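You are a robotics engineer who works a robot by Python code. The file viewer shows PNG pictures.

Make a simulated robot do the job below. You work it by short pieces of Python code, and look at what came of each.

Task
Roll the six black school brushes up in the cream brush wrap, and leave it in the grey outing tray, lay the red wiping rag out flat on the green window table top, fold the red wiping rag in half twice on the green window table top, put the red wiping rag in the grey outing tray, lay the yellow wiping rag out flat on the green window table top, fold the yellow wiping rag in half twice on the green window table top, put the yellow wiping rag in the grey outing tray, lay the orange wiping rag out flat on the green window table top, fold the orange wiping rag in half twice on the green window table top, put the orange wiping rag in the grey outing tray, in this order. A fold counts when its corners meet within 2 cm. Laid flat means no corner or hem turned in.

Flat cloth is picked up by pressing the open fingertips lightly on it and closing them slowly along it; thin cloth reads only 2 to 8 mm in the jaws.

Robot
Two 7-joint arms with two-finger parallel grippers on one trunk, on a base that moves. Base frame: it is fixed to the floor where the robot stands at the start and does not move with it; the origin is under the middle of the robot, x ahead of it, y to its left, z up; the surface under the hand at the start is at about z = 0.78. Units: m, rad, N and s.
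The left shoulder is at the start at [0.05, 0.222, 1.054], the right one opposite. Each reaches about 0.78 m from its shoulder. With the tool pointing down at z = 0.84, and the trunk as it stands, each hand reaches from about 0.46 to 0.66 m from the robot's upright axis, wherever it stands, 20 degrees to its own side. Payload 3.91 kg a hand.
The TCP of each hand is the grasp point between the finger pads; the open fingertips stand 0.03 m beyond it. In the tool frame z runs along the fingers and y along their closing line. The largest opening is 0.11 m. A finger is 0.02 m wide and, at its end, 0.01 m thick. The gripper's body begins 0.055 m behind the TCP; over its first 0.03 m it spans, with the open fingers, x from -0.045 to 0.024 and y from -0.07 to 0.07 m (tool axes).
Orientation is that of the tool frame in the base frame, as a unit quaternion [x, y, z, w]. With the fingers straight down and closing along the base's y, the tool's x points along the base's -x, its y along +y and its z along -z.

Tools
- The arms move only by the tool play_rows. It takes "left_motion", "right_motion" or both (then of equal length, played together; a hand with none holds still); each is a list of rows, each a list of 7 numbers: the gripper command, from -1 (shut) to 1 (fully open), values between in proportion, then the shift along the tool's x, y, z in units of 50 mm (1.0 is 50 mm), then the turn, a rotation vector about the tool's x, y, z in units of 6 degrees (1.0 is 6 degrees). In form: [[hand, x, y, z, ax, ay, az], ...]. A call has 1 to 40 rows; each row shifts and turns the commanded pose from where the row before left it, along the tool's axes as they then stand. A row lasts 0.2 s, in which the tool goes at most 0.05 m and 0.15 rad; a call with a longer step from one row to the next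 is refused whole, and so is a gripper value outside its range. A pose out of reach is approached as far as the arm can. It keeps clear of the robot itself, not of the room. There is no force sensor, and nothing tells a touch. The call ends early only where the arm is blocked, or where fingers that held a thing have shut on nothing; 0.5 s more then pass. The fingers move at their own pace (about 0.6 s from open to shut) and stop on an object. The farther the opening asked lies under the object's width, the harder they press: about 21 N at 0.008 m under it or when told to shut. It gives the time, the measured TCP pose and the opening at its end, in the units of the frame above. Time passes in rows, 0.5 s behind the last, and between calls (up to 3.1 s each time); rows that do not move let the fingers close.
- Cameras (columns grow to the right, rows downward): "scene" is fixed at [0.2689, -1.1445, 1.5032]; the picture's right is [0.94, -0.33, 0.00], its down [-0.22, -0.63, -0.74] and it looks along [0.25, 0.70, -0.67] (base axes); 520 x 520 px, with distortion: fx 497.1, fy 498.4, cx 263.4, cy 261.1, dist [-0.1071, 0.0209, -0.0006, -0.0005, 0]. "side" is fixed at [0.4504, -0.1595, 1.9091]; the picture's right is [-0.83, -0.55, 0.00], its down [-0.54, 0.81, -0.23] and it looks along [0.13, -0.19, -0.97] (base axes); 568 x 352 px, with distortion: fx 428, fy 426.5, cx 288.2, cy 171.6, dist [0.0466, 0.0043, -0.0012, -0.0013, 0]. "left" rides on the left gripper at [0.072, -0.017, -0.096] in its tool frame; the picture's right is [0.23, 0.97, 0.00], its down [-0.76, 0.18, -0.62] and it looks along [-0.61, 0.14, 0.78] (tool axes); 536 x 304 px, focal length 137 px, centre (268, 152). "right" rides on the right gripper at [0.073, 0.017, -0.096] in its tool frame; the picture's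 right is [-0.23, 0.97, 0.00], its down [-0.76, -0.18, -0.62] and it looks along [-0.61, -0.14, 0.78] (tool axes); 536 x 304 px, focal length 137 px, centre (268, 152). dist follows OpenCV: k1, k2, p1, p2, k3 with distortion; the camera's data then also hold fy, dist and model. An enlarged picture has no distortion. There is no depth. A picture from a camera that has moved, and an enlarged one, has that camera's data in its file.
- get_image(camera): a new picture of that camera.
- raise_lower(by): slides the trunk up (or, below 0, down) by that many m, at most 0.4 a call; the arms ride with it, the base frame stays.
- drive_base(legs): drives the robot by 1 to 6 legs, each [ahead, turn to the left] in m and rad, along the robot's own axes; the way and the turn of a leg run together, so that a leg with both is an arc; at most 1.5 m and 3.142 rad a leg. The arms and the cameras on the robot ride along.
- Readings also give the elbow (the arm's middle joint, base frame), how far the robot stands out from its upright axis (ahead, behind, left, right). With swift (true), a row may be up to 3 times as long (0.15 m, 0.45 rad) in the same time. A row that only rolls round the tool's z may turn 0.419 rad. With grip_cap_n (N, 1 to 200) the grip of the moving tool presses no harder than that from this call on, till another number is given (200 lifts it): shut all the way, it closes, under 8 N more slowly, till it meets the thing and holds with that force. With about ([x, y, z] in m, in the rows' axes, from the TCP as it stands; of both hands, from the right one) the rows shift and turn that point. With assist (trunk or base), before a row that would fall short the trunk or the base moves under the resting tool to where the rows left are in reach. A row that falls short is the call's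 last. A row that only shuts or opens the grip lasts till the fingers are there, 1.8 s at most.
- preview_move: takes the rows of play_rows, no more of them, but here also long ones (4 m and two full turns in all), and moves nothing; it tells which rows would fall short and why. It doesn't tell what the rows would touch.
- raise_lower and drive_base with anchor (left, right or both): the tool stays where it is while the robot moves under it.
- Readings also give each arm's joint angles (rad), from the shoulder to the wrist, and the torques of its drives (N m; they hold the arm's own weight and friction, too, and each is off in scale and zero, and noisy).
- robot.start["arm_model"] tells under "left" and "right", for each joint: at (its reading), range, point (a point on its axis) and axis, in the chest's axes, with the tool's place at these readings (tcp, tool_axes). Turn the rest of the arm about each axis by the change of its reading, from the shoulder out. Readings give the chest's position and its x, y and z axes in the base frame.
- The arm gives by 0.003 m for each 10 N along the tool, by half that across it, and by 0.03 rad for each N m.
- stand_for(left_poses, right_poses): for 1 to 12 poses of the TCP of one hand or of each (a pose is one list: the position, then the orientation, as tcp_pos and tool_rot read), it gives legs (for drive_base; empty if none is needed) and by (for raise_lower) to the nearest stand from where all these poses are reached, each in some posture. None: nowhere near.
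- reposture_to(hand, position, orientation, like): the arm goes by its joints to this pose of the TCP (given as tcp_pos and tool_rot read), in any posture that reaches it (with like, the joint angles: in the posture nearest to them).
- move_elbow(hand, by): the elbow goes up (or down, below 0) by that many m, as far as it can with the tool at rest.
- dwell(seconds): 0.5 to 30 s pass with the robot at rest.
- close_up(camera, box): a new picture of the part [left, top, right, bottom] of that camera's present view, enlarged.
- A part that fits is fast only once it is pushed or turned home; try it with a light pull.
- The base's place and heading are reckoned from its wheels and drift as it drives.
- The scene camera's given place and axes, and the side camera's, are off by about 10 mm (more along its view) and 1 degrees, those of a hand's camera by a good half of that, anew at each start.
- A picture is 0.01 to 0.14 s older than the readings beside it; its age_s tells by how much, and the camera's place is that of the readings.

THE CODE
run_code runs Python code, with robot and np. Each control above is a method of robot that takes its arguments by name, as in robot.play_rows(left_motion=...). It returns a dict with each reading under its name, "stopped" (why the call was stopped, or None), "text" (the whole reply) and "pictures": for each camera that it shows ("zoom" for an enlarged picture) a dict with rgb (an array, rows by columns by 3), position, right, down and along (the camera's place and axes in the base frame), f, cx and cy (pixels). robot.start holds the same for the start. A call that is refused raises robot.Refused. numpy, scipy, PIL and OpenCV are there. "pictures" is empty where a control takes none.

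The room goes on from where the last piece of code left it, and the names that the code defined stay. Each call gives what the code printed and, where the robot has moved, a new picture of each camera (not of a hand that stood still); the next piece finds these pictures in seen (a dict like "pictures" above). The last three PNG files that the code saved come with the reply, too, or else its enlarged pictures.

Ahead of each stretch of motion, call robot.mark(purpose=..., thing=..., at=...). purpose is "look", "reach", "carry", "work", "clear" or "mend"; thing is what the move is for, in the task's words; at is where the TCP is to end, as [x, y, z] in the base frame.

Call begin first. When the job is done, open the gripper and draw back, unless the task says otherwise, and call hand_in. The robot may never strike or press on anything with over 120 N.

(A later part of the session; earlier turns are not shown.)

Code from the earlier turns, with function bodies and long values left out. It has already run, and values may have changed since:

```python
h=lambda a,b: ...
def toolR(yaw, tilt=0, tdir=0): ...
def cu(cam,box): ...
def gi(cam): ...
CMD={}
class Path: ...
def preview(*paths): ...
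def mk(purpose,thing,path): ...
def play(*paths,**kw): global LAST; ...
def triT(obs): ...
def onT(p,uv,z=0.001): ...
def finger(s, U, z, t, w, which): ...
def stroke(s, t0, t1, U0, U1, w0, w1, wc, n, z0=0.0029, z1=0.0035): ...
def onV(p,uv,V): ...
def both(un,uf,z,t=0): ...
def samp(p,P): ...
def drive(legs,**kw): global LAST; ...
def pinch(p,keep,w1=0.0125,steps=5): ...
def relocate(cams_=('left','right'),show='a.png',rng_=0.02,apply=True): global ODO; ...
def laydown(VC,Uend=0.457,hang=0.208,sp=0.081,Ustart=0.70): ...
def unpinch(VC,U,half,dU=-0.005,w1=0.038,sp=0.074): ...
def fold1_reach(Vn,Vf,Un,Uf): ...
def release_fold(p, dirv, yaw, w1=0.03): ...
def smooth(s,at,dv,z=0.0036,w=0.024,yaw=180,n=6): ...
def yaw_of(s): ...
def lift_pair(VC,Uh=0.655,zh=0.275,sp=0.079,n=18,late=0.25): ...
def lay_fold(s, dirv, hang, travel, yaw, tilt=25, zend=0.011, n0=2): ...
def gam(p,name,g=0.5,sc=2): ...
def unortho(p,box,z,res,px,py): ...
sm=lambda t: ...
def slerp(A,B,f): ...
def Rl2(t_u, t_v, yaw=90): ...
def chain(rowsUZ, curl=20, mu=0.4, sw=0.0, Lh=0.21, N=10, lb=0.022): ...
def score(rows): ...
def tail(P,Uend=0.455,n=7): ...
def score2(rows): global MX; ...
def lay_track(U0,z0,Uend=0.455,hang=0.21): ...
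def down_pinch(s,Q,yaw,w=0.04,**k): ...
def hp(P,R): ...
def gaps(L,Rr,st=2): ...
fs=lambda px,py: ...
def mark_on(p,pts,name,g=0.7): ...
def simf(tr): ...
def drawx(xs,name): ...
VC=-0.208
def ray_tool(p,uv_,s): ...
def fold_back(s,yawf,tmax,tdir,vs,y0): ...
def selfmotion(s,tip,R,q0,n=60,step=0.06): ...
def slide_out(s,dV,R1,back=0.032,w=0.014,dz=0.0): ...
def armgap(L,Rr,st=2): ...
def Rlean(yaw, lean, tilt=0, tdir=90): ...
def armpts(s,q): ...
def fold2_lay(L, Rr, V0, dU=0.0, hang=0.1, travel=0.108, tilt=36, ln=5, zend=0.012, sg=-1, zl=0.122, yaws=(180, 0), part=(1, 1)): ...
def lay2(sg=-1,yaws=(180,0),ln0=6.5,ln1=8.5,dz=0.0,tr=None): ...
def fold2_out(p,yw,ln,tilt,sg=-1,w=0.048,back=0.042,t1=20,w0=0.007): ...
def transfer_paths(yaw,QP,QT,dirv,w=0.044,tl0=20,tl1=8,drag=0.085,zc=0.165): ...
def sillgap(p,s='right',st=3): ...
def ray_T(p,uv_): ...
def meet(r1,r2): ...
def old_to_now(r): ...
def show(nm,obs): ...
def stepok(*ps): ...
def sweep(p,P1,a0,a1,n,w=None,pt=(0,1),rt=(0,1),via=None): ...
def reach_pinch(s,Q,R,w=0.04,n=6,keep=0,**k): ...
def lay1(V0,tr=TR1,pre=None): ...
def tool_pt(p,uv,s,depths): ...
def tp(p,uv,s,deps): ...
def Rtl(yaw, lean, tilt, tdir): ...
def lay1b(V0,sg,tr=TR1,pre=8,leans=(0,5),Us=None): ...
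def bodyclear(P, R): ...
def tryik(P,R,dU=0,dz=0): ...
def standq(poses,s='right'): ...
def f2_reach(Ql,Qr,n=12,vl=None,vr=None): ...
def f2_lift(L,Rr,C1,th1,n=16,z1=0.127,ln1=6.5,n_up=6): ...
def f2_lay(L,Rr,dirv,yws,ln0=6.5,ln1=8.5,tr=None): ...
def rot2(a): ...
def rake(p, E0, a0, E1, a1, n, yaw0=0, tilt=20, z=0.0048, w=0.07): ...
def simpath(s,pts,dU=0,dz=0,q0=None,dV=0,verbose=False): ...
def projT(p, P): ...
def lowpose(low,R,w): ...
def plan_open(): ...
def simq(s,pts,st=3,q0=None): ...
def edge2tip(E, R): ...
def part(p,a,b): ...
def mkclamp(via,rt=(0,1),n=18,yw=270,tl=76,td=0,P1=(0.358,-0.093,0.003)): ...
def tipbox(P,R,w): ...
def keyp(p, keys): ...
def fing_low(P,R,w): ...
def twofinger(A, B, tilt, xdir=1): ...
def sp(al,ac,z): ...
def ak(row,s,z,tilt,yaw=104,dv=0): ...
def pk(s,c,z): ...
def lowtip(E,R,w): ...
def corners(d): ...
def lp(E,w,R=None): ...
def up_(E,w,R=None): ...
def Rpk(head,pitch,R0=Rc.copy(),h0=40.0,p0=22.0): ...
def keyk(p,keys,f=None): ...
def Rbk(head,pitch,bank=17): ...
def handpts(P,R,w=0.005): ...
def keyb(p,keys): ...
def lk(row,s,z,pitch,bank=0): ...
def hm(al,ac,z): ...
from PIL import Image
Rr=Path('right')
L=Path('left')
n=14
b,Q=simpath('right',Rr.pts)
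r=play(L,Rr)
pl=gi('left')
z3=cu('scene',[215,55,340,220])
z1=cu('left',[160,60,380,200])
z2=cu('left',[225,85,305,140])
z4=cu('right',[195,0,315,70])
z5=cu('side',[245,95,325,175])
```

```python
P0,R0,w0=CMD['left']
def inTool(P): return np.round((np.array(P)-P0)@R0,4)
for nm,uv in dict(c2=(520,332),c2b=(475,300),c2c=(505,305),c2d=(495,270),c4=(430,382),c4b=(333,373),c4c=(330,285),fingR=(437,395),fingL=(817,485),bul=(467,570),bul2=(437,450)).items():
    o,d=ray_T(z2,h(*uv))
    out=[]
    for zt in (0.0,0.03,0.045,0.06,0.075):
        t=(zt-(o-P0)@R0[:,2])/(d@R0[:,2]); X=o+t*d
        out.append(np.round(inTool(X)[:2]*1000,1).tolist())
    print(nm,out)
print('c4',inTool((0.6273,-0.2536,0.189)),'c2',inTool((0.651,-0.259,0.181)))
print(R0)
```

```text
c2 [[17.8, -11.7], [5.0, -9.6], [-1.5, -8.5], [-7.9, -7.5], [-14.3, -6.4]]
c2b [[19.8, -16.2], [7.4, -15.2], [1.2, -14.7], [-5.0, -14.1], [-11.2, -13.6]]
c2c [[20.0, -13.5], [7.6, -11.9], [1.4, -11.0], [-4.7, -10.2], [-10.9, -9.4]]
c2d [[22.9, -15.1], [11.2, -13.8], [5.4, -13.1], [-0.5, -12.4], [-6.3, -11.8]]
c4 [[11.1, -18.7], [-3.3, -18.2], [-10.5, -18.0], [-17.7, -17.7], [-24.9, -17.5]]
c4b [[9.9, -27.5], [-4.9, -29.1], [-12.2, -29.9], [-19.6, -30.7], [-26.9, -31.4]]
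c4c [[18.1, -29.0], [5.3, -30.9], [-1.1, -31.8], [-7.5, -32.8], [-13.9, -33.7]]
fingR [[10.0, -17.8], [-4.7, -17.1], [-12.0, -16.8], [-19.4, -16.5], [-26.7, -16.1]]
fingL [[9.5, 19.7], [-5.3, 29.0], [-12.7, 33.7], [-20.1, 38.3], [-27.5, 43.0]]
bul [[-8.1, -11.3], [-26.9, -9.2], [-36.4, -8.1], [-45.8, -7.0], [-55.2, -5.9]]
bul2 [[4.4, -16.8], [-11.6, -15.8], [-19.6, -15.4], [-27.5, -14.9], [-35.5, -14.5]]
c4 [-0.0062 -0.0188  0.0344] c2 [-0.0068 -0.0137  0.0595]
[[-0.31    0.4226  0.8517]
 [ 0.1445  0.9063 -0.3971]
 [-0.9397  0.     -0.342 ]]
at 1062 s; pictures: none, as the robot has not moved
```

```python
def T_(x,y,z): return P0+R0@np.array([x,y,z])
L=Path('left')
L.to(T_(-0.017,0.010,0.025),R0,0.027,n=3)
L.add(T_(-0.018,0.010,0.040),R0,0.027)
L.add(T_(-0.019,0.007,0.047),R0,0.027)
L.add(T_(-0.019,-0.002,0.049),R0,0.027)
L.add(T_(-0.019,-0.009,0.050),R0,0.027)
print(stepok(L)); mk('mend','red wiping rag',L)
r=play(L)
z2=cu('left',[225,85,305,140]); gam(z2,'a.png',0.6,2)
z4=cu('right',[195,0,315,70]); gam(z4,'b.png',0.6,2)
z3=cu('scene',[235,100,335,200]); gam(z3,'c.png',0.7,1)
```

```text
max step 0 0.015
True
left tip [ 0.6473 -0.2522  0.1956] err mm [-1.4  0.6 -0.1] rot err [-0.1  0.1  0.1] w 0.0264 q [ 1.96  0.36 -1.93  2.13  0.43 -1.14  1.83] tq [10.08, 0.67, 5.59, -1.68]
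at 1065 s; pictures: scene, left, side, a.png, b.png, c.png
```

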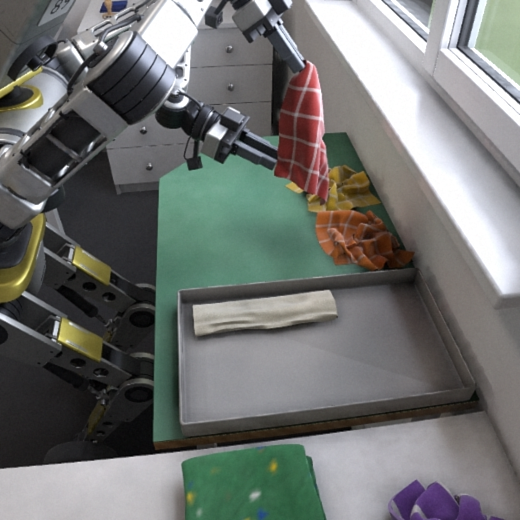

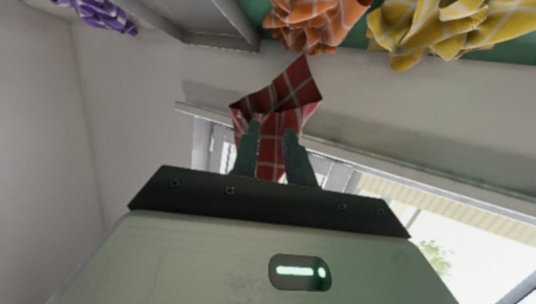

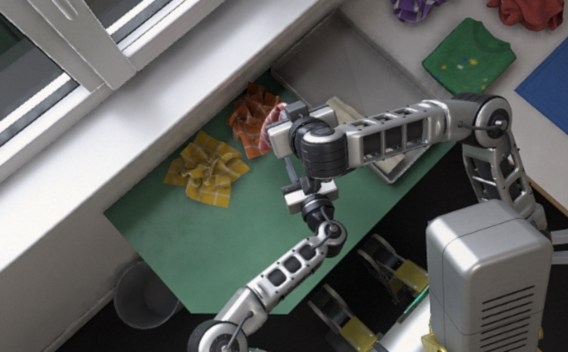

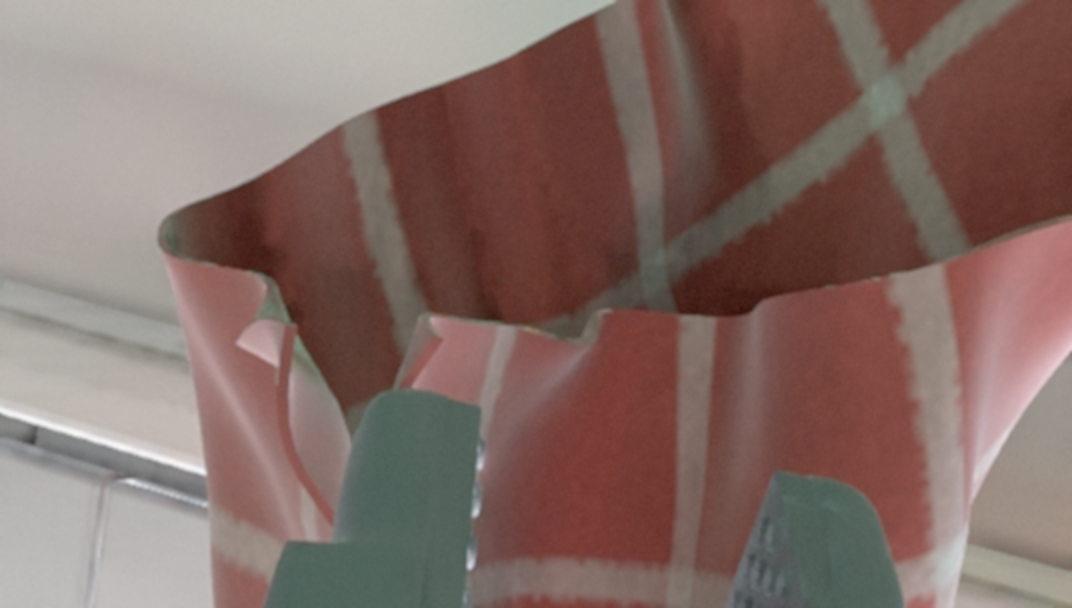

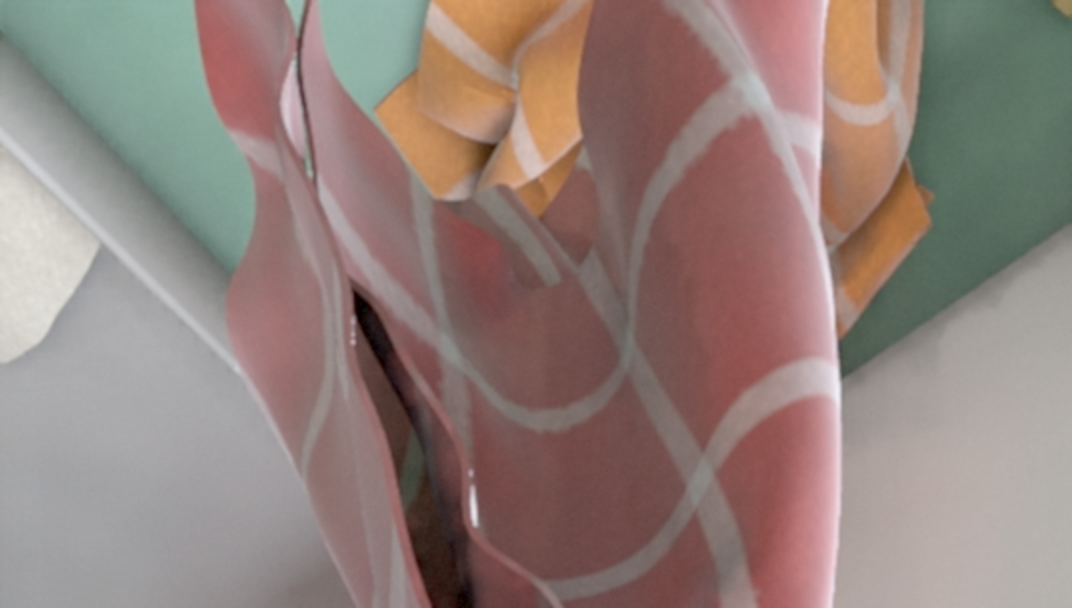

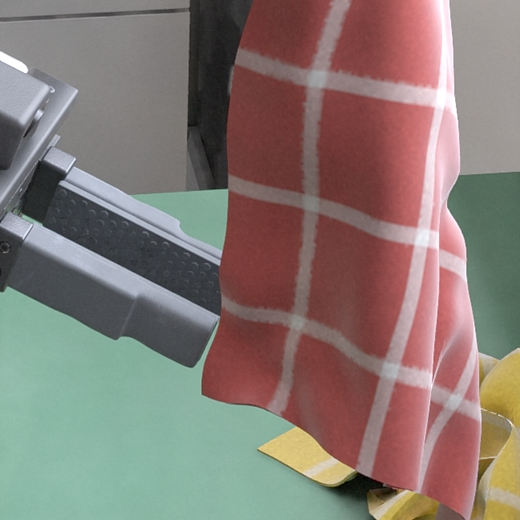

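```python
P0,R0,w0=CMD['left']
c4=triT([(z2,h(295,325)),(z3,(202,396))]); print(c4,inTool(c4[0]))
for nm,uv in dict(c2=(440,338),c2b=(425,315),c2up=(400,388),c2c=(510,325),c2d=(590,340),c4=(295,325),c4b=(237,343),c4c=(265,275),c4up=(283,440),c4up2=(330,520),fingRi=(480,407),fingRo=(375,395),fingL=(778,473)).items():
    o,d=ray_T(z2,h(*uv))
    out=[]
    for zt in (0.0,0.01,0.02,0.03):
        t=(zt-(o-P0)@R0[:,2])/(d@R0[:,2]); X=o+t*d
        out.append(np.round(inTool(X)[:2]*1000,1).tolist())
    print(nm,out)
z6=cu('right',[170,0,340,130]); gam(z6,'a.png',0.6,2)
z7=cu('left',[205,85,325,200]); gam(z7,'b.png',0.6,2)
z5=cu('side',[250,110,320,190]); gam(z5,'c.png',0.6,2)
```

```text
(array([ 0.6372, -0.2831,  0.1834]), array([0.0003, 0.0003])) [ 0.0108 -0.0323  0.0065]
c2 [[15.5, -18.7], [11.0, -18.5], [6.5, -18.3], [2.1, -18.1]]
c2b [[17.3, -20.4], [13.0, -20.4], [8.6, -20.3], [4.3, -20.3]]
c2up [[9.7, -21.4], [4.8, -21.4], [-0.1, -21.4], [-5.0, -21.5]]
c2c [[18.2, -12.7], [13.9, -12.1], [9.7, -11.5], [5.4, -10.8]]
c2d [[18.5, -5.4], [14.3, -4.2], [10.0, -3.0], [5.8, -1.8]]
c4 [[13.6, -31.7], [8.9, -32.5], [4.3, -33.3], [-0.3, -34.1]]
c4b [[10.6, -36.6], [5.7, -37.8], [0.9, -39.0], [-3.9, -40.1]]
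c4c [[17.6, -34.9], [13.3, -35.9], [9.0, -37.0], [4.6, -38.0]]
c4up [[1.8, -31.3], [-3.7, -32.1], [-9.2, -32.9], [-14.7, -33.6]]
c4up2 [[-5.8, -25.7], [-11.9, -26.1], [-18.0, -26.4], [-24.1, -26.8]]
fingRi [[9.6, -13.8], [4.7, -13.2], [-0.2, -12.6], [-5.1, -12.1]]
fingRo [[8.5, -23.5], [3.5, -23.7], [-1.5, -23.9], [-6.5, -24.1]]
fingL [[9.7, 15.7], [4.7, 18.5], [-0.2, 21.3], [-5.1, 24.1]]
at 1066 s; pictures: a.png, b.png, c.png
```

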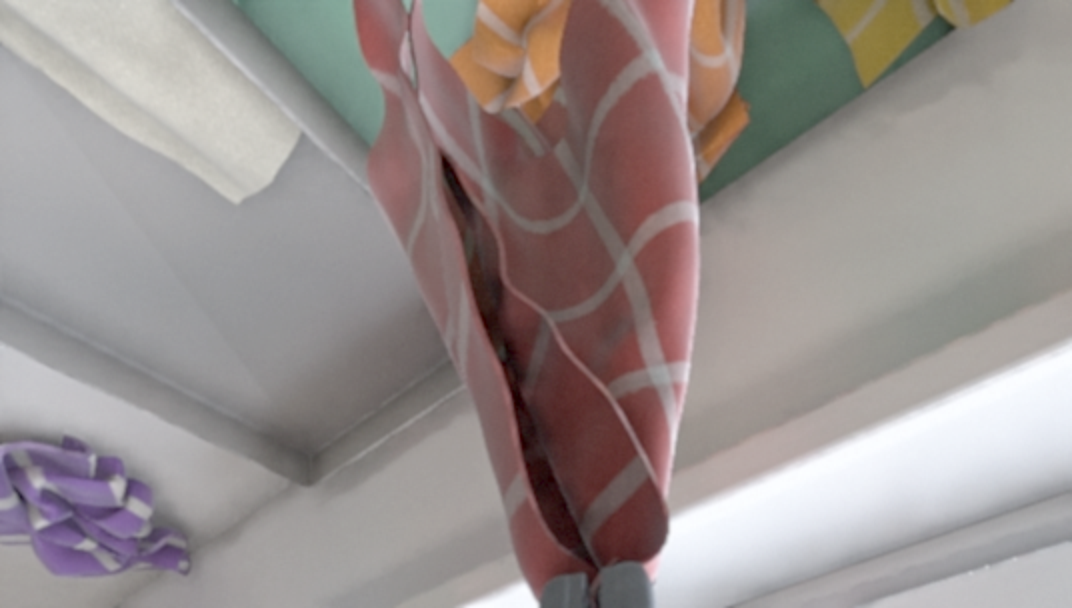

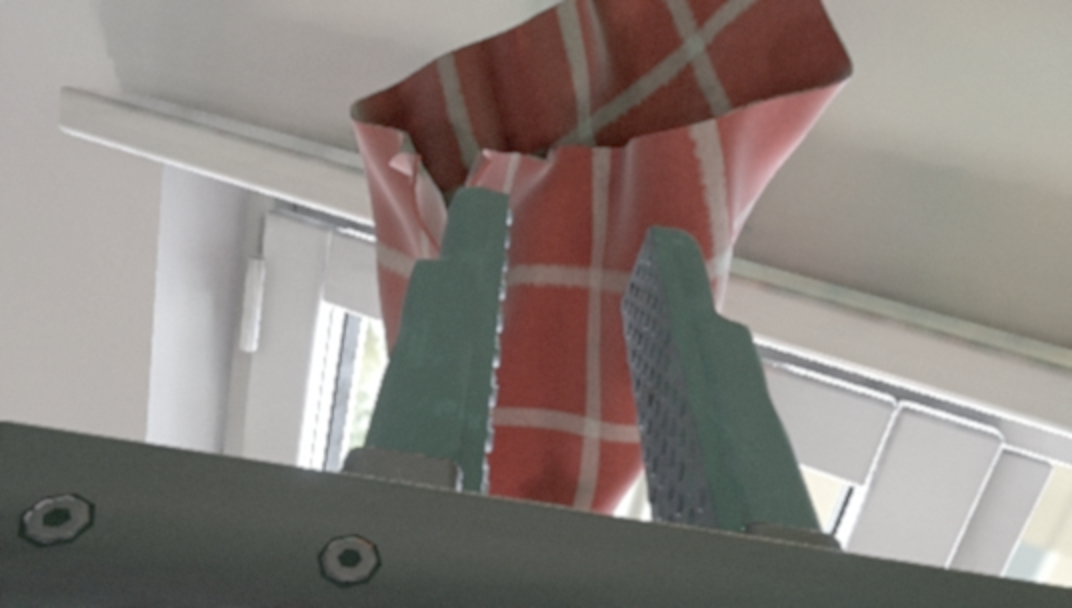

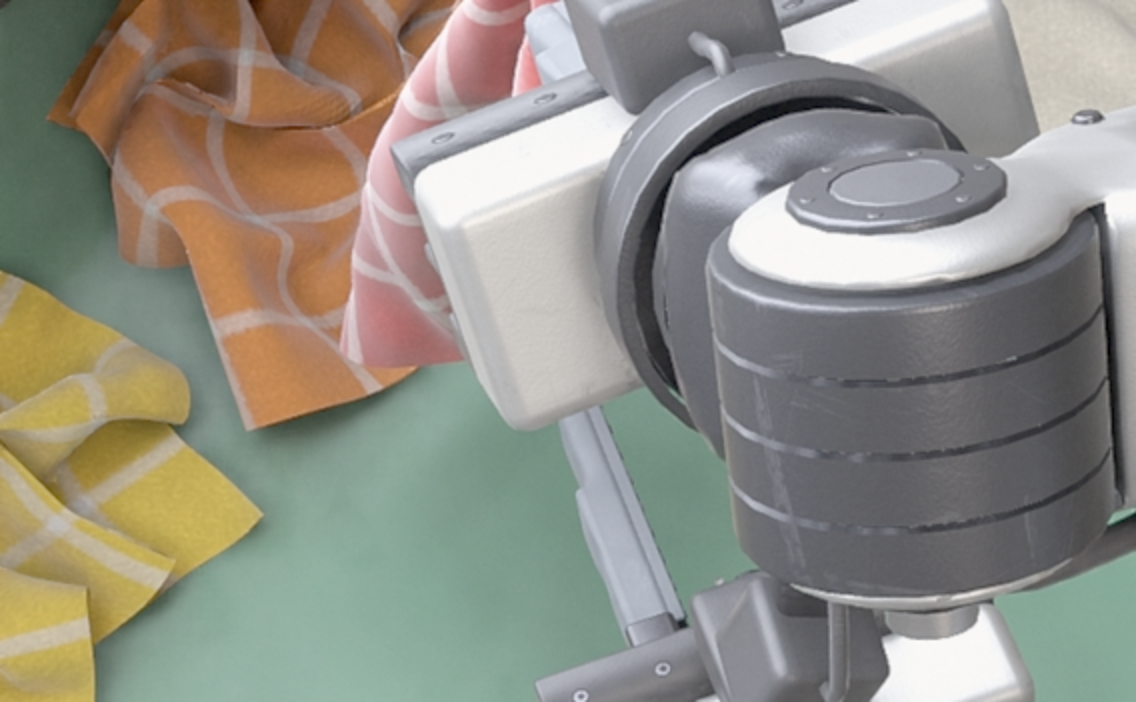

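```python
L=Path('left')
L.to(T_(0.012,-0.004,0.001),R0,0.027,n=3)
mk('mend','red wiping rag',L)
r=play(L)
z2=cu('left',[225,85,305,140]); gam(z2,'a.png',0.6,2)
z4=cu('right',[195,0,315,70]); gam(z4,'b.png',0.6,2)
z3=cu('scene',[235,100,335,200]); gam(z3,'c.png',0.7,1)
```

```text
left tip [ 0.643  -0.2539  0.1846] err mm [-1.1  1.1  0.5] rot err [-0.1  0.1  0.1] w 0.0264 q [ 1.92  0.35 -1.94  2.14  0.4  -1.17  1.84] tq [10.24, 0.51, 5.58, -1.02]
at 1067 s; pictures: scene, left, side, a.png, b.png, c.png
```

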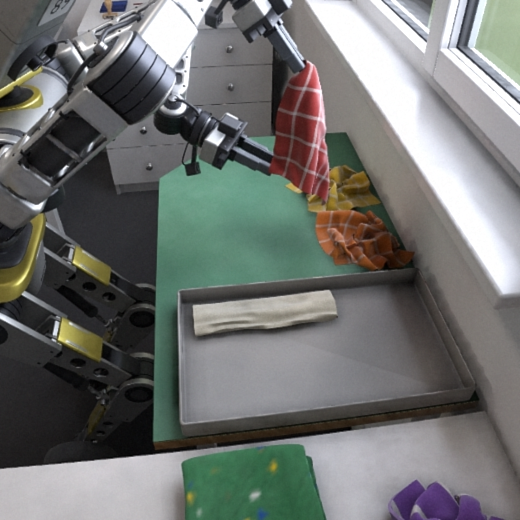

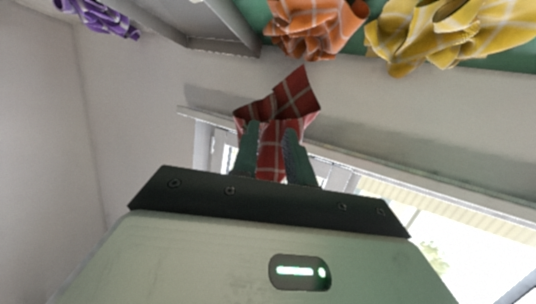

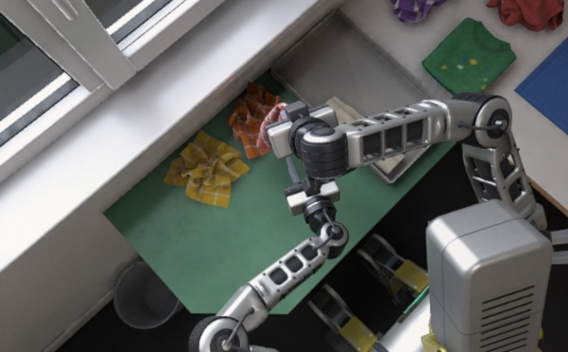

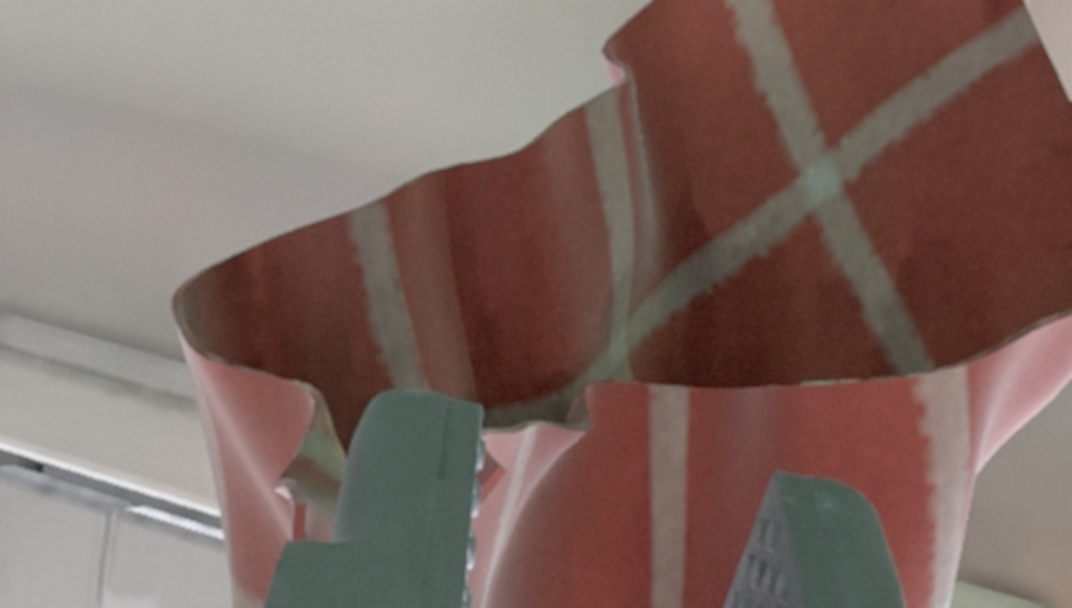

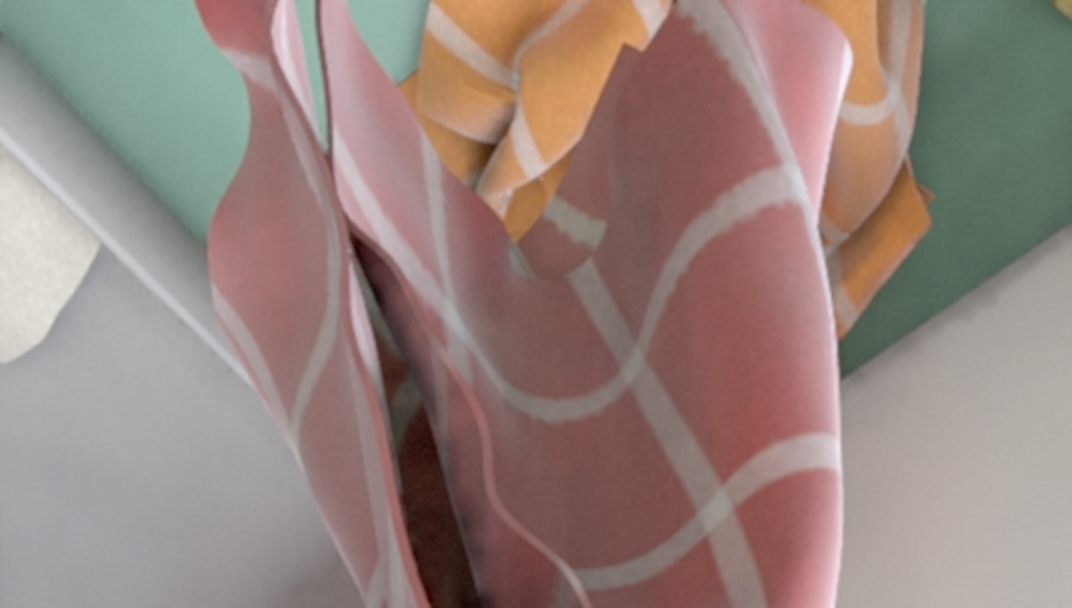

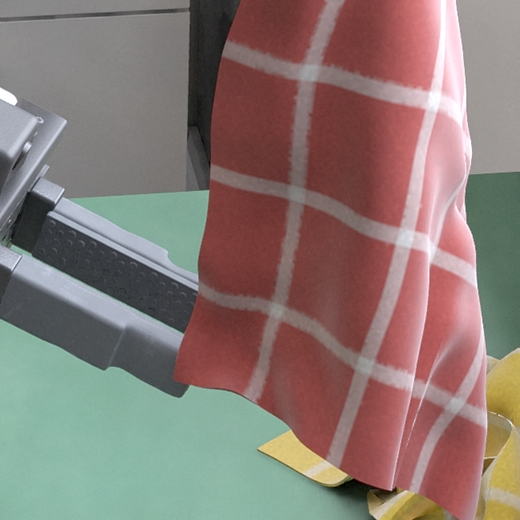

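```python
P0,R0,w0=CMD['left']
L=Path('left')
for k in [(0.001,-0.005,0.002),(0.002,-0.007,0.008),(0.002,-0.007,0.017),(-0.001,-0.006,0.024),(-0.007,-0.004,0.026)]:
    L.add(T_(*k),R0,0.027)
mk('mend','red wiping rag',L)
r=play(L)
z2=cu('left',[225,85,325,165]); gam(z2,'a.png',0.6,2)
z4=cu('right',[195,0,315,70]); gam(z4,'b.png',0.6,2)
z3=cu('scene',[235,100,335,200]); gam(z3,'c.png',0.7,1)
```

```text
left tip [ 0.6657 -0.2693  0.1819] err mm [-1.1  0.7  0.1] rot err [-0.1  0.1  0.1] w 0.0264 q [ 1.91  0.3  -1.94  2.03  0.4  -1.11  1.83] tq [11.31, 1.35, 5.3, -1.56]
at 1069 s; pictures: scene, left, side, a.png, b.png, c.png
```

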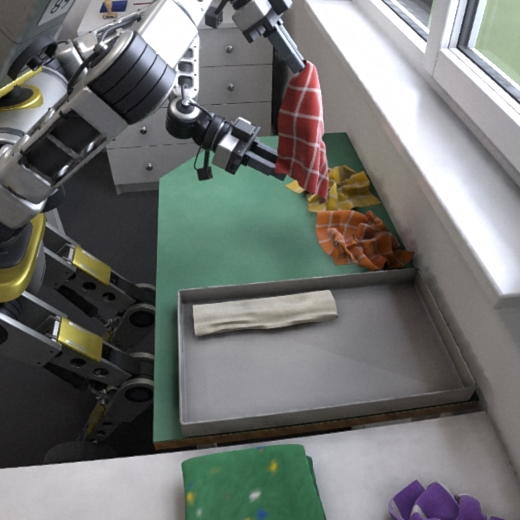

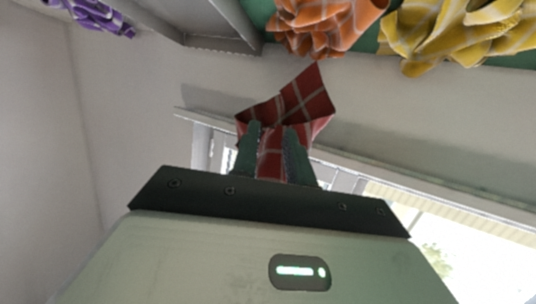

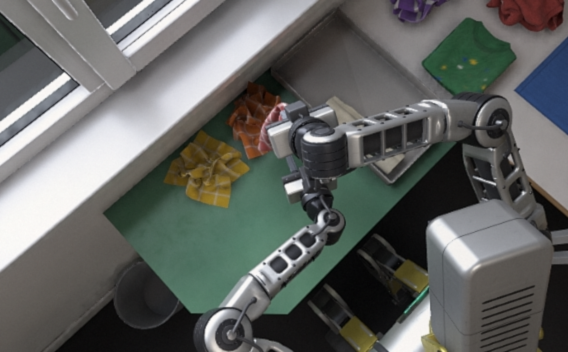

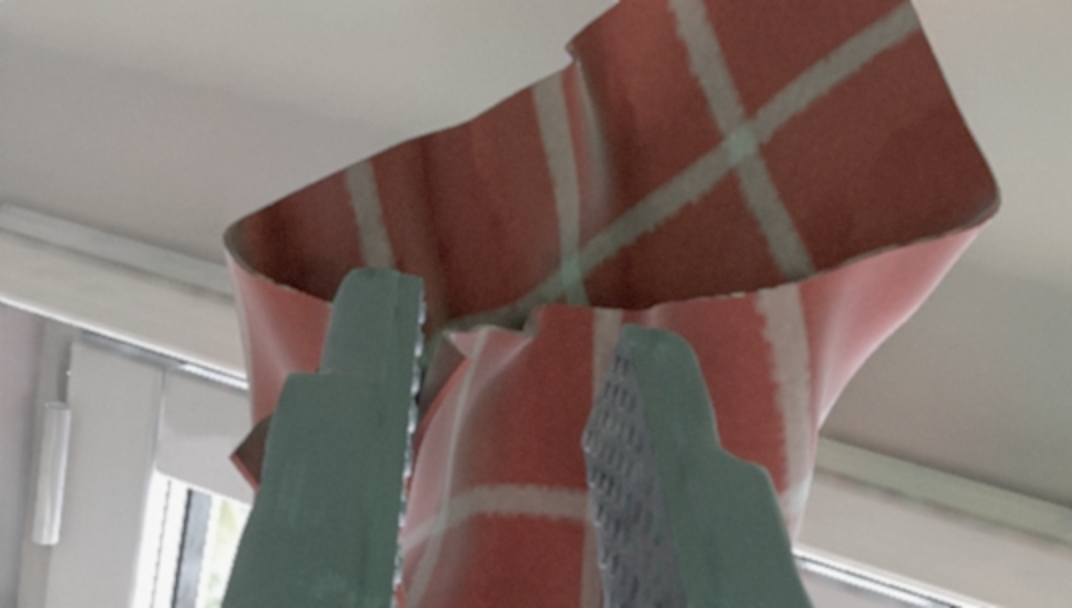

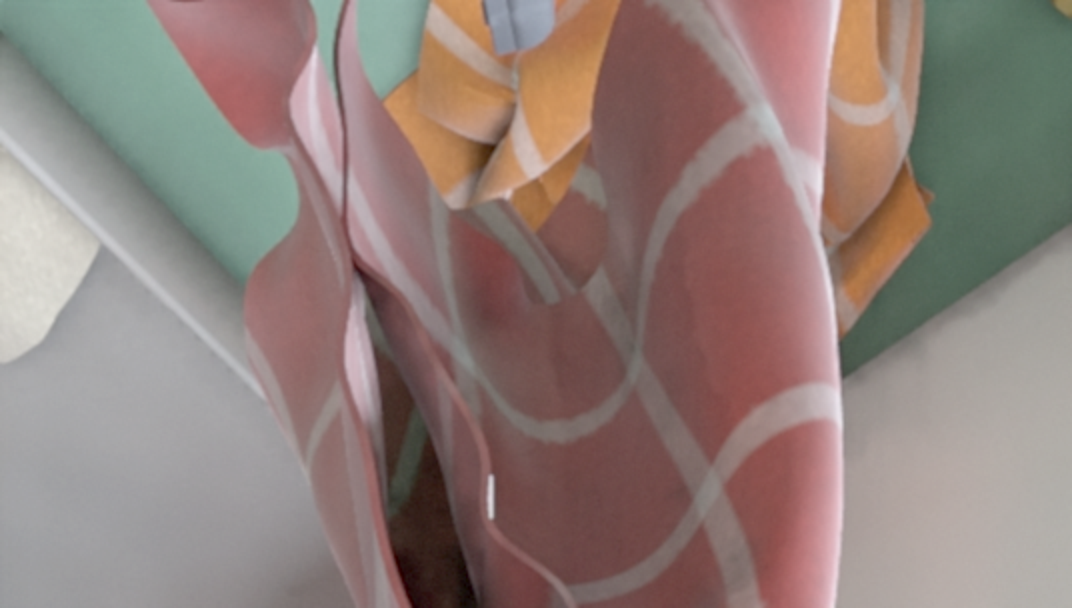

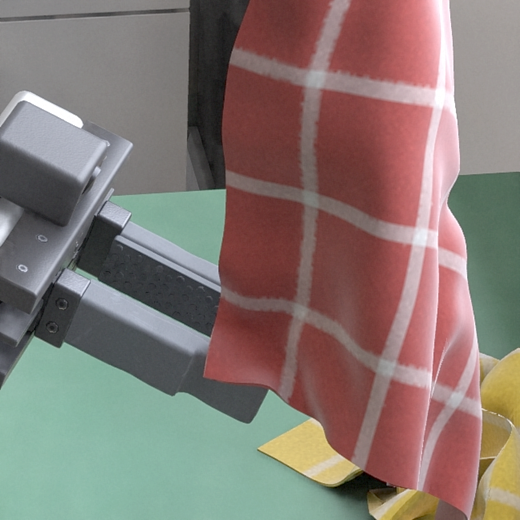

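```python
P0,R0,w0=CMD['left']
for nm,uv in dict(c2=(468,358),c2b=(447,333),c2up=(420,425),c2c=(490,326),c2d=(525,333),c2e=(537,308),st2=(608,310),fingRi=(420,278),fingL=(622,325)).items():
    o,d=ray_T(z2,h(*uv))
    out=[]
    for zt in (-0.02,-0.01,0.0,0.01,0.02,0.03):
        t=(zt-(o-P0)@R0[:,2])/(d@R0[:,2]); X=o+t*d
        out.append(np.round(inTool(X)[:2]*1000,1).tolist())
    print(nm,out)
for uv in [(352,2),(360,60),(385,100),(420,155),(450,208),(470,205),(540,300),(600,130),(520,50)]:
    print(uv,[inTool(onT(z4,h(*uv),z)) for z in (0.175,0.185)])
print(inTool(triT([(z2,h(232,457)),(z3,(205,377))])[0]))
```

```text
c2 [[10.4, -7.1], [4.7, -5.9], [-1.0, -4.7], [-6.8, -3.4], [-12.5, -2.2], [-18.2, -1.0]]
c2b [[13.1, -10.4], [7.6, -9.4], [2.2, -8.5], [-3.3, -7.5], [-8.7, -6.6], [-14.2, -5.6]]
c2up [[-0.6, -10.8], [-7.3, -9.9], [-14.0, -9.0], [-20.7, -8.1], [-27.4, -7.2], [-34.1, -6.3]]
c2c [[15.2, -5.6], [10.0, -4.2], [4.7, -2.8], [-0.6, -1.5], [-5.8, -0.1], [-11.1, 1.3]]
c2d [[15.3, -1.3], [10.1, 0.5], [4.8, 2.2], [-0.4, 4.0], [-5.7, 5.8], [-11.0, 7.5]]
c2e [[18.9, -0.8], [13.9, 1.0], [9.0, 2.8], [4.0, 4.6], [-0.9, 6.4], [-5.8, 8.3]]
st2 [[20.6, 7.4], [15.8, 10.0], [11.0, 12.5], [6.3, 15.1], [1.5, 17.6], [-3.3, 20.2]]
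fingRi [[19.3, -15.0], [14.4, -14.4], [9.6, -13.9], [4.7, -13.4], [-0.2, -12.8], [-5.1, -12.3]]
fingL [[19.1, 9.6], [14.2, 12.4], [9.3, 15.1], [4.4, 17.9], [-0.6, 20.6], [-5.5, 23.4]]
(352, 2) [array([ 0.0065, -0.0082,  0.0021]), array([-0.0011, -0.007 , -0.0062])]
(360, 60) [array([ 0.004 , -0.0096,  0.0089]), array([-0.0035, -0.0084,  0.0004])]
(385, 100) [array([ 0.002 , -0.0073,  0.0145]), array([-0.0055, -0.0062,  0.0058])]
(420, 155) [array([-0.0011, -0.0039,  0.0229]), array([-0.0084, -0.0029,  0.0138])]
(450, 208) [array([-0.0042, -0.0011,  0.0314]), array([-0.0114, -0.0002,  0.022 ])]
(470, 205) [array([-0.0043,  0.0027,  0.0317]), array([-0.0115,  0.0034,  0.0223])]
(540, 300) [array([-0.0108,  0.0119,  0.0495]), array([-0.0177,  0.0123,  0.0394])]
(600, 130) [array([-0.0021,  0.0285,  0.0258]), array([-0.0094,  0.0283,  0.0166])]
(520, 50) [array([0.0026, 0.0171, 0.0128]), array([-0.0049,  0.0173,  0.0041])]
[-0.0092 -0.0336 -0.0222]
at 1069 s; pictures: none, as the robot has not moved
```

```python
L=Path('left')
for k in [(0.001,0.0,0.004),(0.001,0.0,0.012),(-0.002,0.001,0.020),(-0.008,0.002,0.024)]:
    L.add(T_(*k),R0,0.027)
mk('mend','red wiping rag',L)
r=play(L)
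z2=cu('left',[225,85,325,185]); gam(z2,'a.png',0.6,2)
z4=cu('right',[195,0,315,70]); gam(z4,'b.png',0.6,2)
z3=cu('scene',[235,100,335,200]); gam(z3,'c.png',0.7,1)
```

```text
left tip [ 0.6896 -0.2784  0.181 ] err mm [-0.9  0.5 -0.1] rot err [-0.1  0.1  0.1] w 0.0264 q [ 1.88  0.27 -1.94  1.92  0.41 -1.04  1.79] tq [11.77, 0.75, 5.79, -1.25]
at 1071 s; pictures: scene, left, side, a.png, b.png, c.png
```

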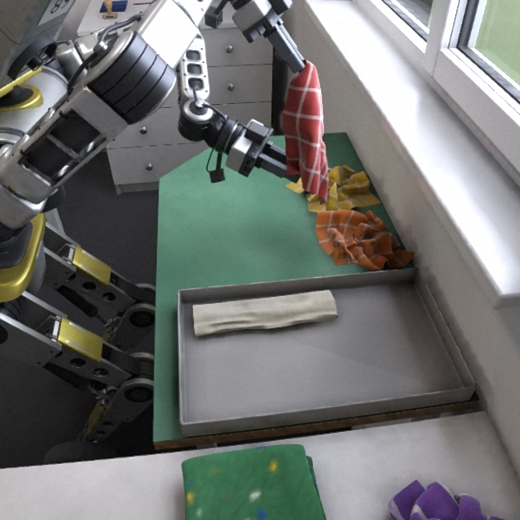

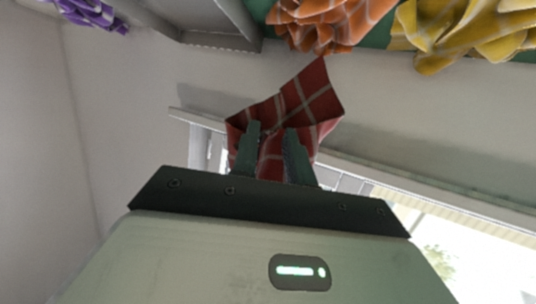

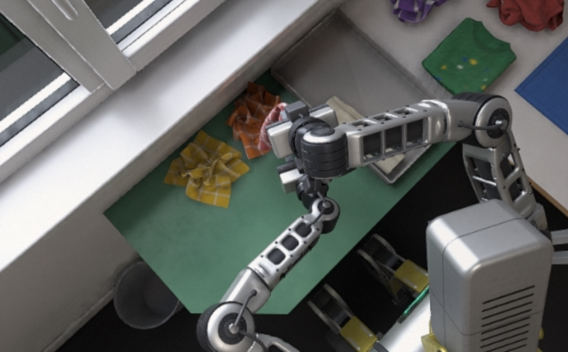

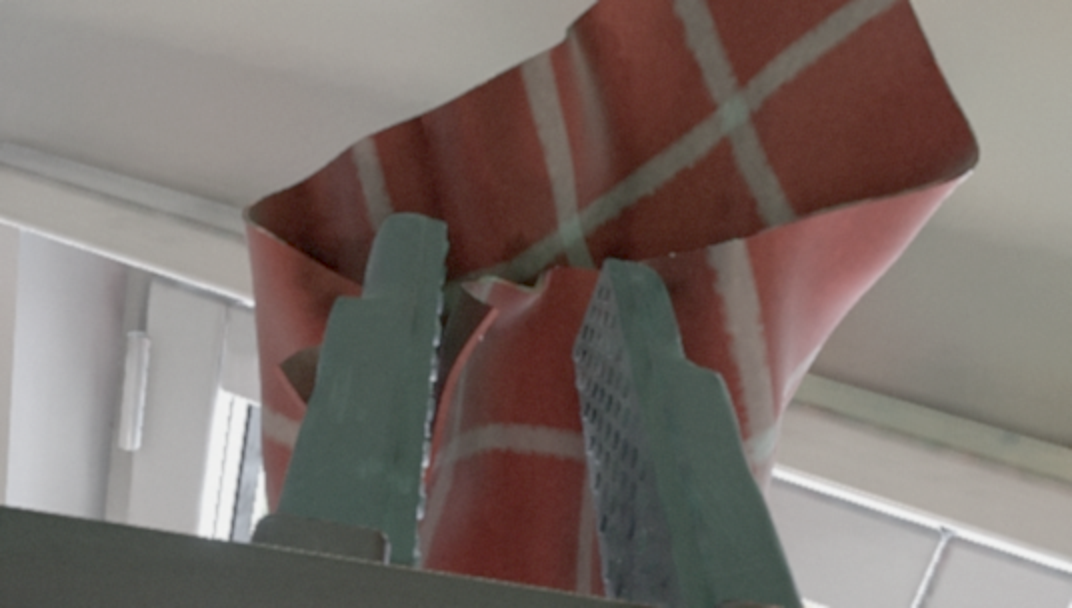

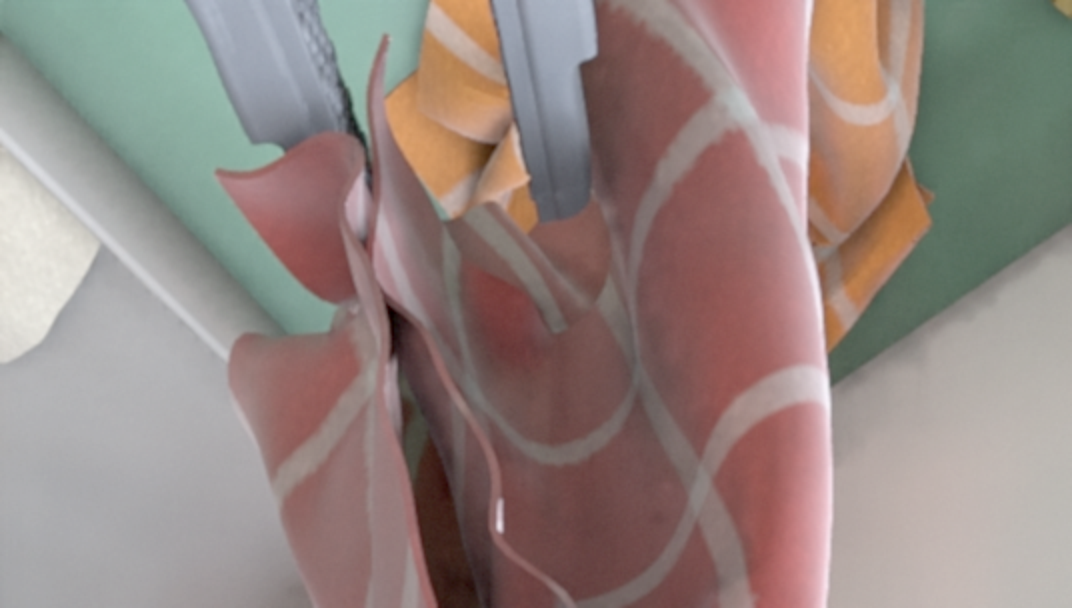

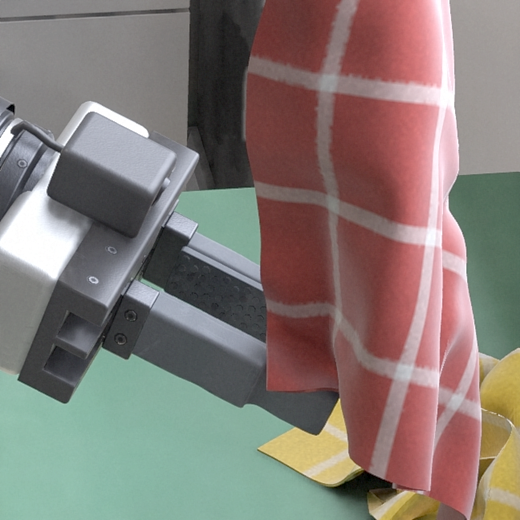

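```python
P0,R0,w0=CMD['left']
for nm,a,b in [('c2',(497,311),(388,36)),('c4',(280,365),(217,172)),('d',(540,288),(447,220))]:
    X,e=triT([(z2,h(*a)),(z4,h(*b))]); print(nm,np.round(X,4),inTool(X),e)
```

```text
c2 [ 0.6671 -0.2734  0.1809] [ 0.0083 -0.0049 -0.022 ] [0.0005 0.0005]
c4 [ 0.6563 -0.3026  0.1967] [-0.0075 -0.0359 -0.025 ] [0.0007 0.0007]
d [ 0.6931 -0.279   0.1809] [-0.0006  0.001   0.0023] [0.0048 0.0048]
at 1071 s; pictures: none, as the robot has not moved
```

```python
L=Path('left')
L.add(T_(-0.004,0.0,0.0),R0,0.027)
L.add(T_(-0.005,0.0,0.0),R0,0.014)
L.add(T_(-0.005,0.0,0.0),R0,0.0)
L.wait(2)
mk('mend','red wiping rag',L)
r=play(L)
z2=cu('left',[225,85,325,185]); gam(z2,'a.png',0.6,2)
z4=cu('right',[195,0,315,70]); gam(z4,'b.png',0.6,2)
```

```text
left tip [ 0.6906 -0.2784  0.186 ] err mm [-1.5  1.2  0.2] rot err [-0.1  0.1  0.1] w 0.0019 q [ 1.89  0.27 -1.93  1.92  0.42 -1.04  1.78] tq [11.71, 0.87, 5.48, -1.38]
at 1072 s; pictures: scene, left, side, a.png, b.png
```

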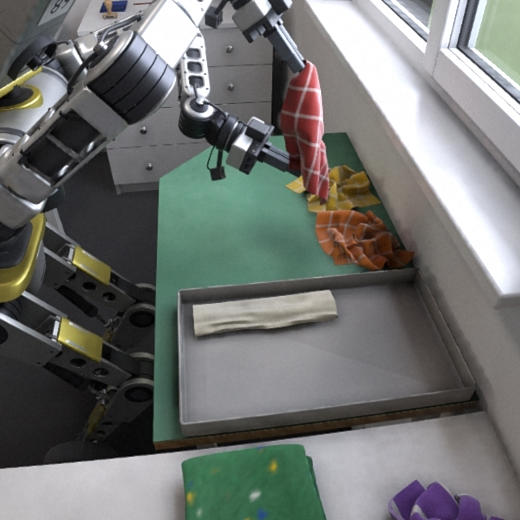

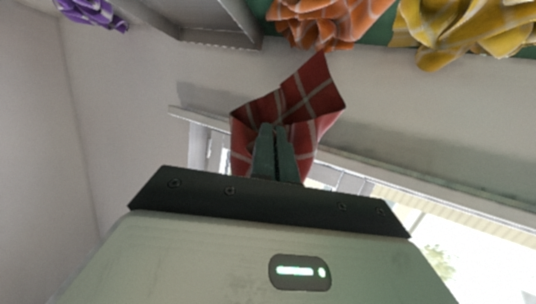

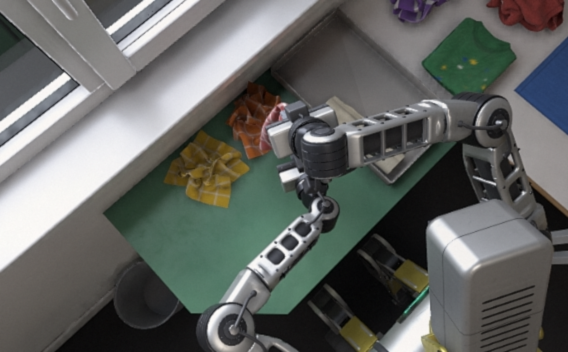

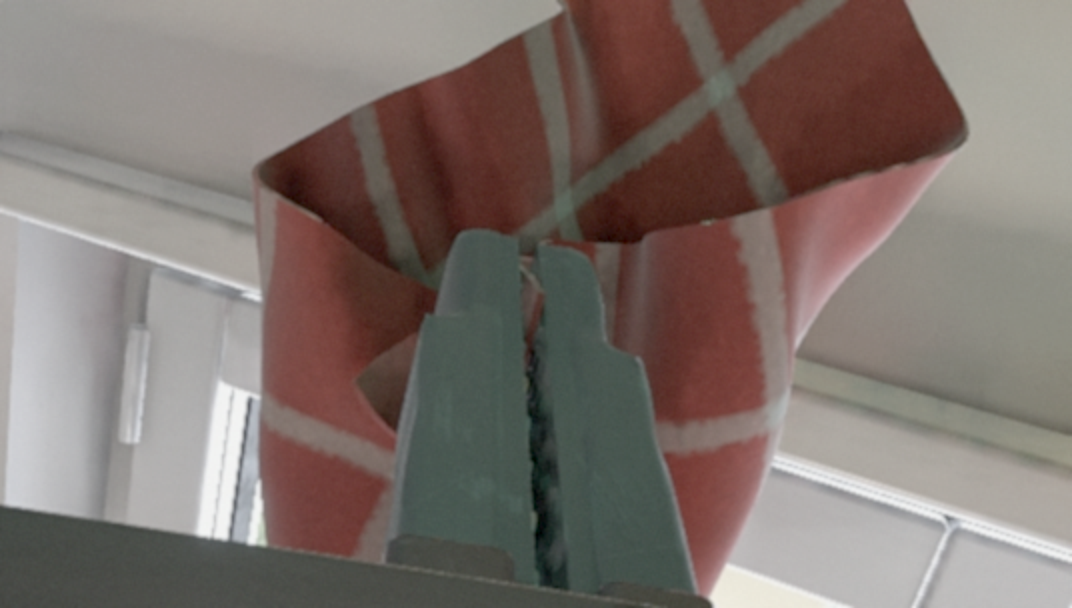

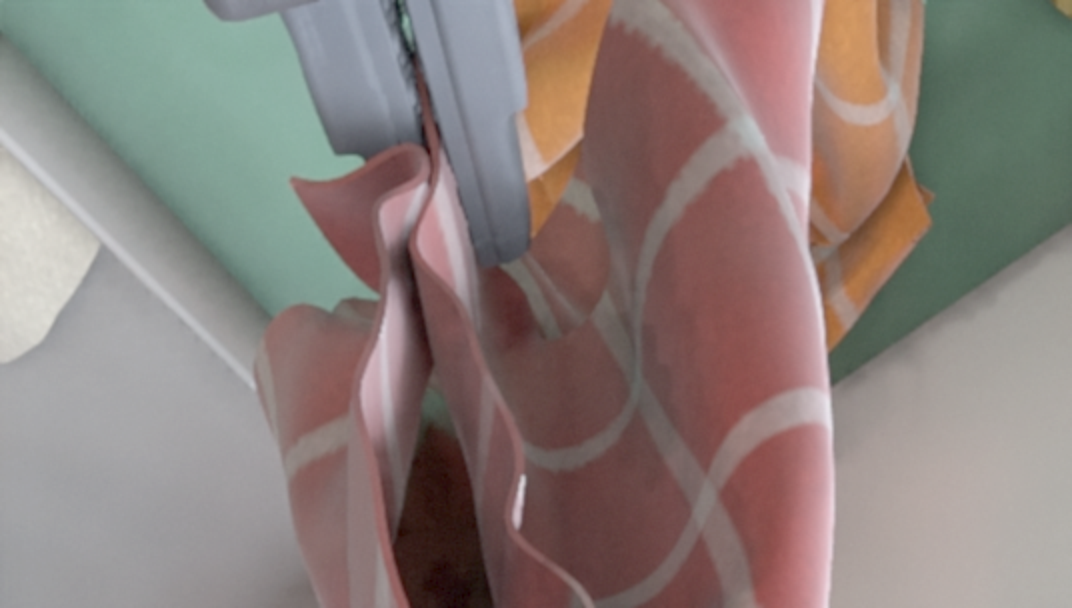

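```python
def desc(p,st=1):
    for i,(P,R,w) in enumerate(p.pts):
        if i%st and i!=len(p.pts)-1: continue
        z=R[:,2]; 
        print(i,np.round(P,3),'tilt',round(np.degrees(np.arccos(-z[2]))),'tdir',round(np.degrees(np.arctan2(z[1],z[0]))),'x',np.round(R[:,0],2),'w',round(w,4))
sv={s:CMD[s] for s in CMD}
CMD['left']=(np.array([0.65,VC+0.079,0.0]),toolR(180,0,0),0.0); CMD['right']=(np.array([0.65,VC-0.079,0.0]),toolR(180,0,0),0.0)
try:
    out=lift_pair(VC); print(type(out))
    for p in out: desc(p,6); print()
    CMD['left']=out[0].pts[-1]; CMD['right']=out[1].pts[-1]
    o2=lay_track(0.655,0.275); print(type(o2)); 
    if isinstance(o2,tuple) and hasattr(o2[0],'pts'):
        for p in o2: desc(p,1); print()
        CMD['left']=o2[0].pts[-1]; CMD['right']=o2[1].pts[-1]
    else: print(o2)
    o3=unpinch(VC,0.455,0.1235)
    for p in o3: desc(p,1); print()
finally:
    for s in sv: CMD[s]=sv[s]
```

```text
<class 'tuple'>
0 [ 0.65  -0.129  0.   ] tilt 0 tdir 0 x [-1.  0.  0.] w 0.0
6 [ 0.65  -0.129  0.084] tilt 0 tdir 0 x [-1.  0.  0.] w 0
12 [ 0.653 -0.129  0.227] tilt 0 tdir 0 x [-1.  0.  0.] w 0
18 [ 0.655 -0.129  0.275] tilt 0 tdir 0 x [-1.  0.  0.] w 0

0 [ 0.65  -0.287  0.   ] tilt 0 tdir 0 x [-1.  0.  0.] w 0.0
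6 [ 0.65  -0.287  0.084] tilt 0 tdir 0 x [-1.  0.  0.] w 0
12 [ 0.653 -0.287  0.227] tilt 0 tdir 0 x [-1.  0.  0.] w 0
18 [ 0.655 -0.287  0.275] tilt 0 tdir 0 x [-1.  0.  0.] w 0

<class 'list'>
[(0.675, 0.2515), (0.7, 0.23), (0.705, 0.222), (0.661, 0.203), (0.62, 0.177), (0.582, 0.148), (np.float64(0.5591796874999999), np.float64(0.13362812500000001)), (np.float64(0.53834375), np.float64(0.1188625)), (np.float64(0.5194921875), np.float64(0.10370312500000001)), (np.float64(0.502625), np.float64(0.08815)), (np.float64(0.4877421875), np.float64(0.07220312499999999)), (np.float64(0.47484375), np.float64(0.055862499999999995)), (np.float64(0.4639296875), np.float64(0.039128125)), (np.float64(0.455), np.float64(0.022))]
0 [ 0.655 -0.129  0.275] tilt 0 tdir 0 x [-1.  0.  0.] w 0
1 [ 0.455 -0.134  0.004] tilt 0 tdir 0 x [-1.  0.  0.] w 0
2 [ 0.455 -0.133  0.001] tilt 0 tdir 0 x [-1.  0.  0.] w 0
3 [ 0.455 -0.126  0.001] tilt 0 tdir 0 x [-1.  0.  0.] w 0.013
4 [ 0.454 -0.122  0.001] tilt 0 tdir 0 x [-1.  0.  0.] w 0.0192
5 [ 0.452 -0.117  0.001] tilt 0 tdir 0 x [-1.  0.  0.] w 0.0255
6 [ 0.451 -0.113  0.001] tilt 0 tdir 0 x [-1.  0.  0.] w 0.0318
7 [ 0.45  -0.108  0.001] tilt 0 tdir 0 x [-1.  0.  0.] w 0.038
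8 [ 0.45  -0.108  0.001] tilt 0 tdir 0 x [-1.  0.  0.] w 0.038
9 [ 0.45  -0.108  0.009] tilt 0 tdir 0 x [-1.  0.  0.] w 0.038
10 [ 0.45  -0.108  0.022] tilt 0 tdir 0 x [-1.  0.  0.] w 0.038
11 [ 0.45  -0.108  0.031] tilt 0 tdir 0 x [-1.  0.  0.] w 0.038

0 [ 0.655 -0.287  0.275] tilt 0 tdir 0 x [-1.  0.  0.] w 0
1 [ 0.455 -0.282  0.004] tilt 0 tdir 0 x [-1.  0.  0.] w 0
2 [ 0.455 -0.283  0.001] tilt 0 tdir 0 x [-1.  0.  0.] w 0
3 [ 0.455 -0.29   0.001] tilt 0 tdir 0 x [-1.  0.  0.] w 0.013
4 [ 0.454 -0.294  0.001] tilt 0 tdir 0 x [-1.  0.  0.] w 0.0192
5 [ 0.452 -0.299  0.001] tilt 0 tdir 0 x [-1.  0.  0.] w 0.0255
6 [ 0.451 -0.303  0.001] tilt 0 tdir 0 x [-1.  0.  0.] w 0.0318
7 [ 0.45  -0.308  0.001] tilt 0 tdir 0 x [-1.  0.  0.] w 0.038
8 [ 0.45  -0.308  0.001] tilt 0 tdir 0 x [-1.  0.  0.] w 0.038
9 [ 0.45  -0.308  0.009] tilt 0 tdir 0 x [-1.  0.  0.] w 0.038
10 [ 0.45  -0.308  0.022] tilt 0 tdir 0 x [-1.  0.  0.] w 0.038
11 [ 0.45  -0.308  0.031] tilt 0 tdir 0 x [-1.  0.  0.] w 0.038
at 1072 s; pictures: none, as the robot has not moved
```

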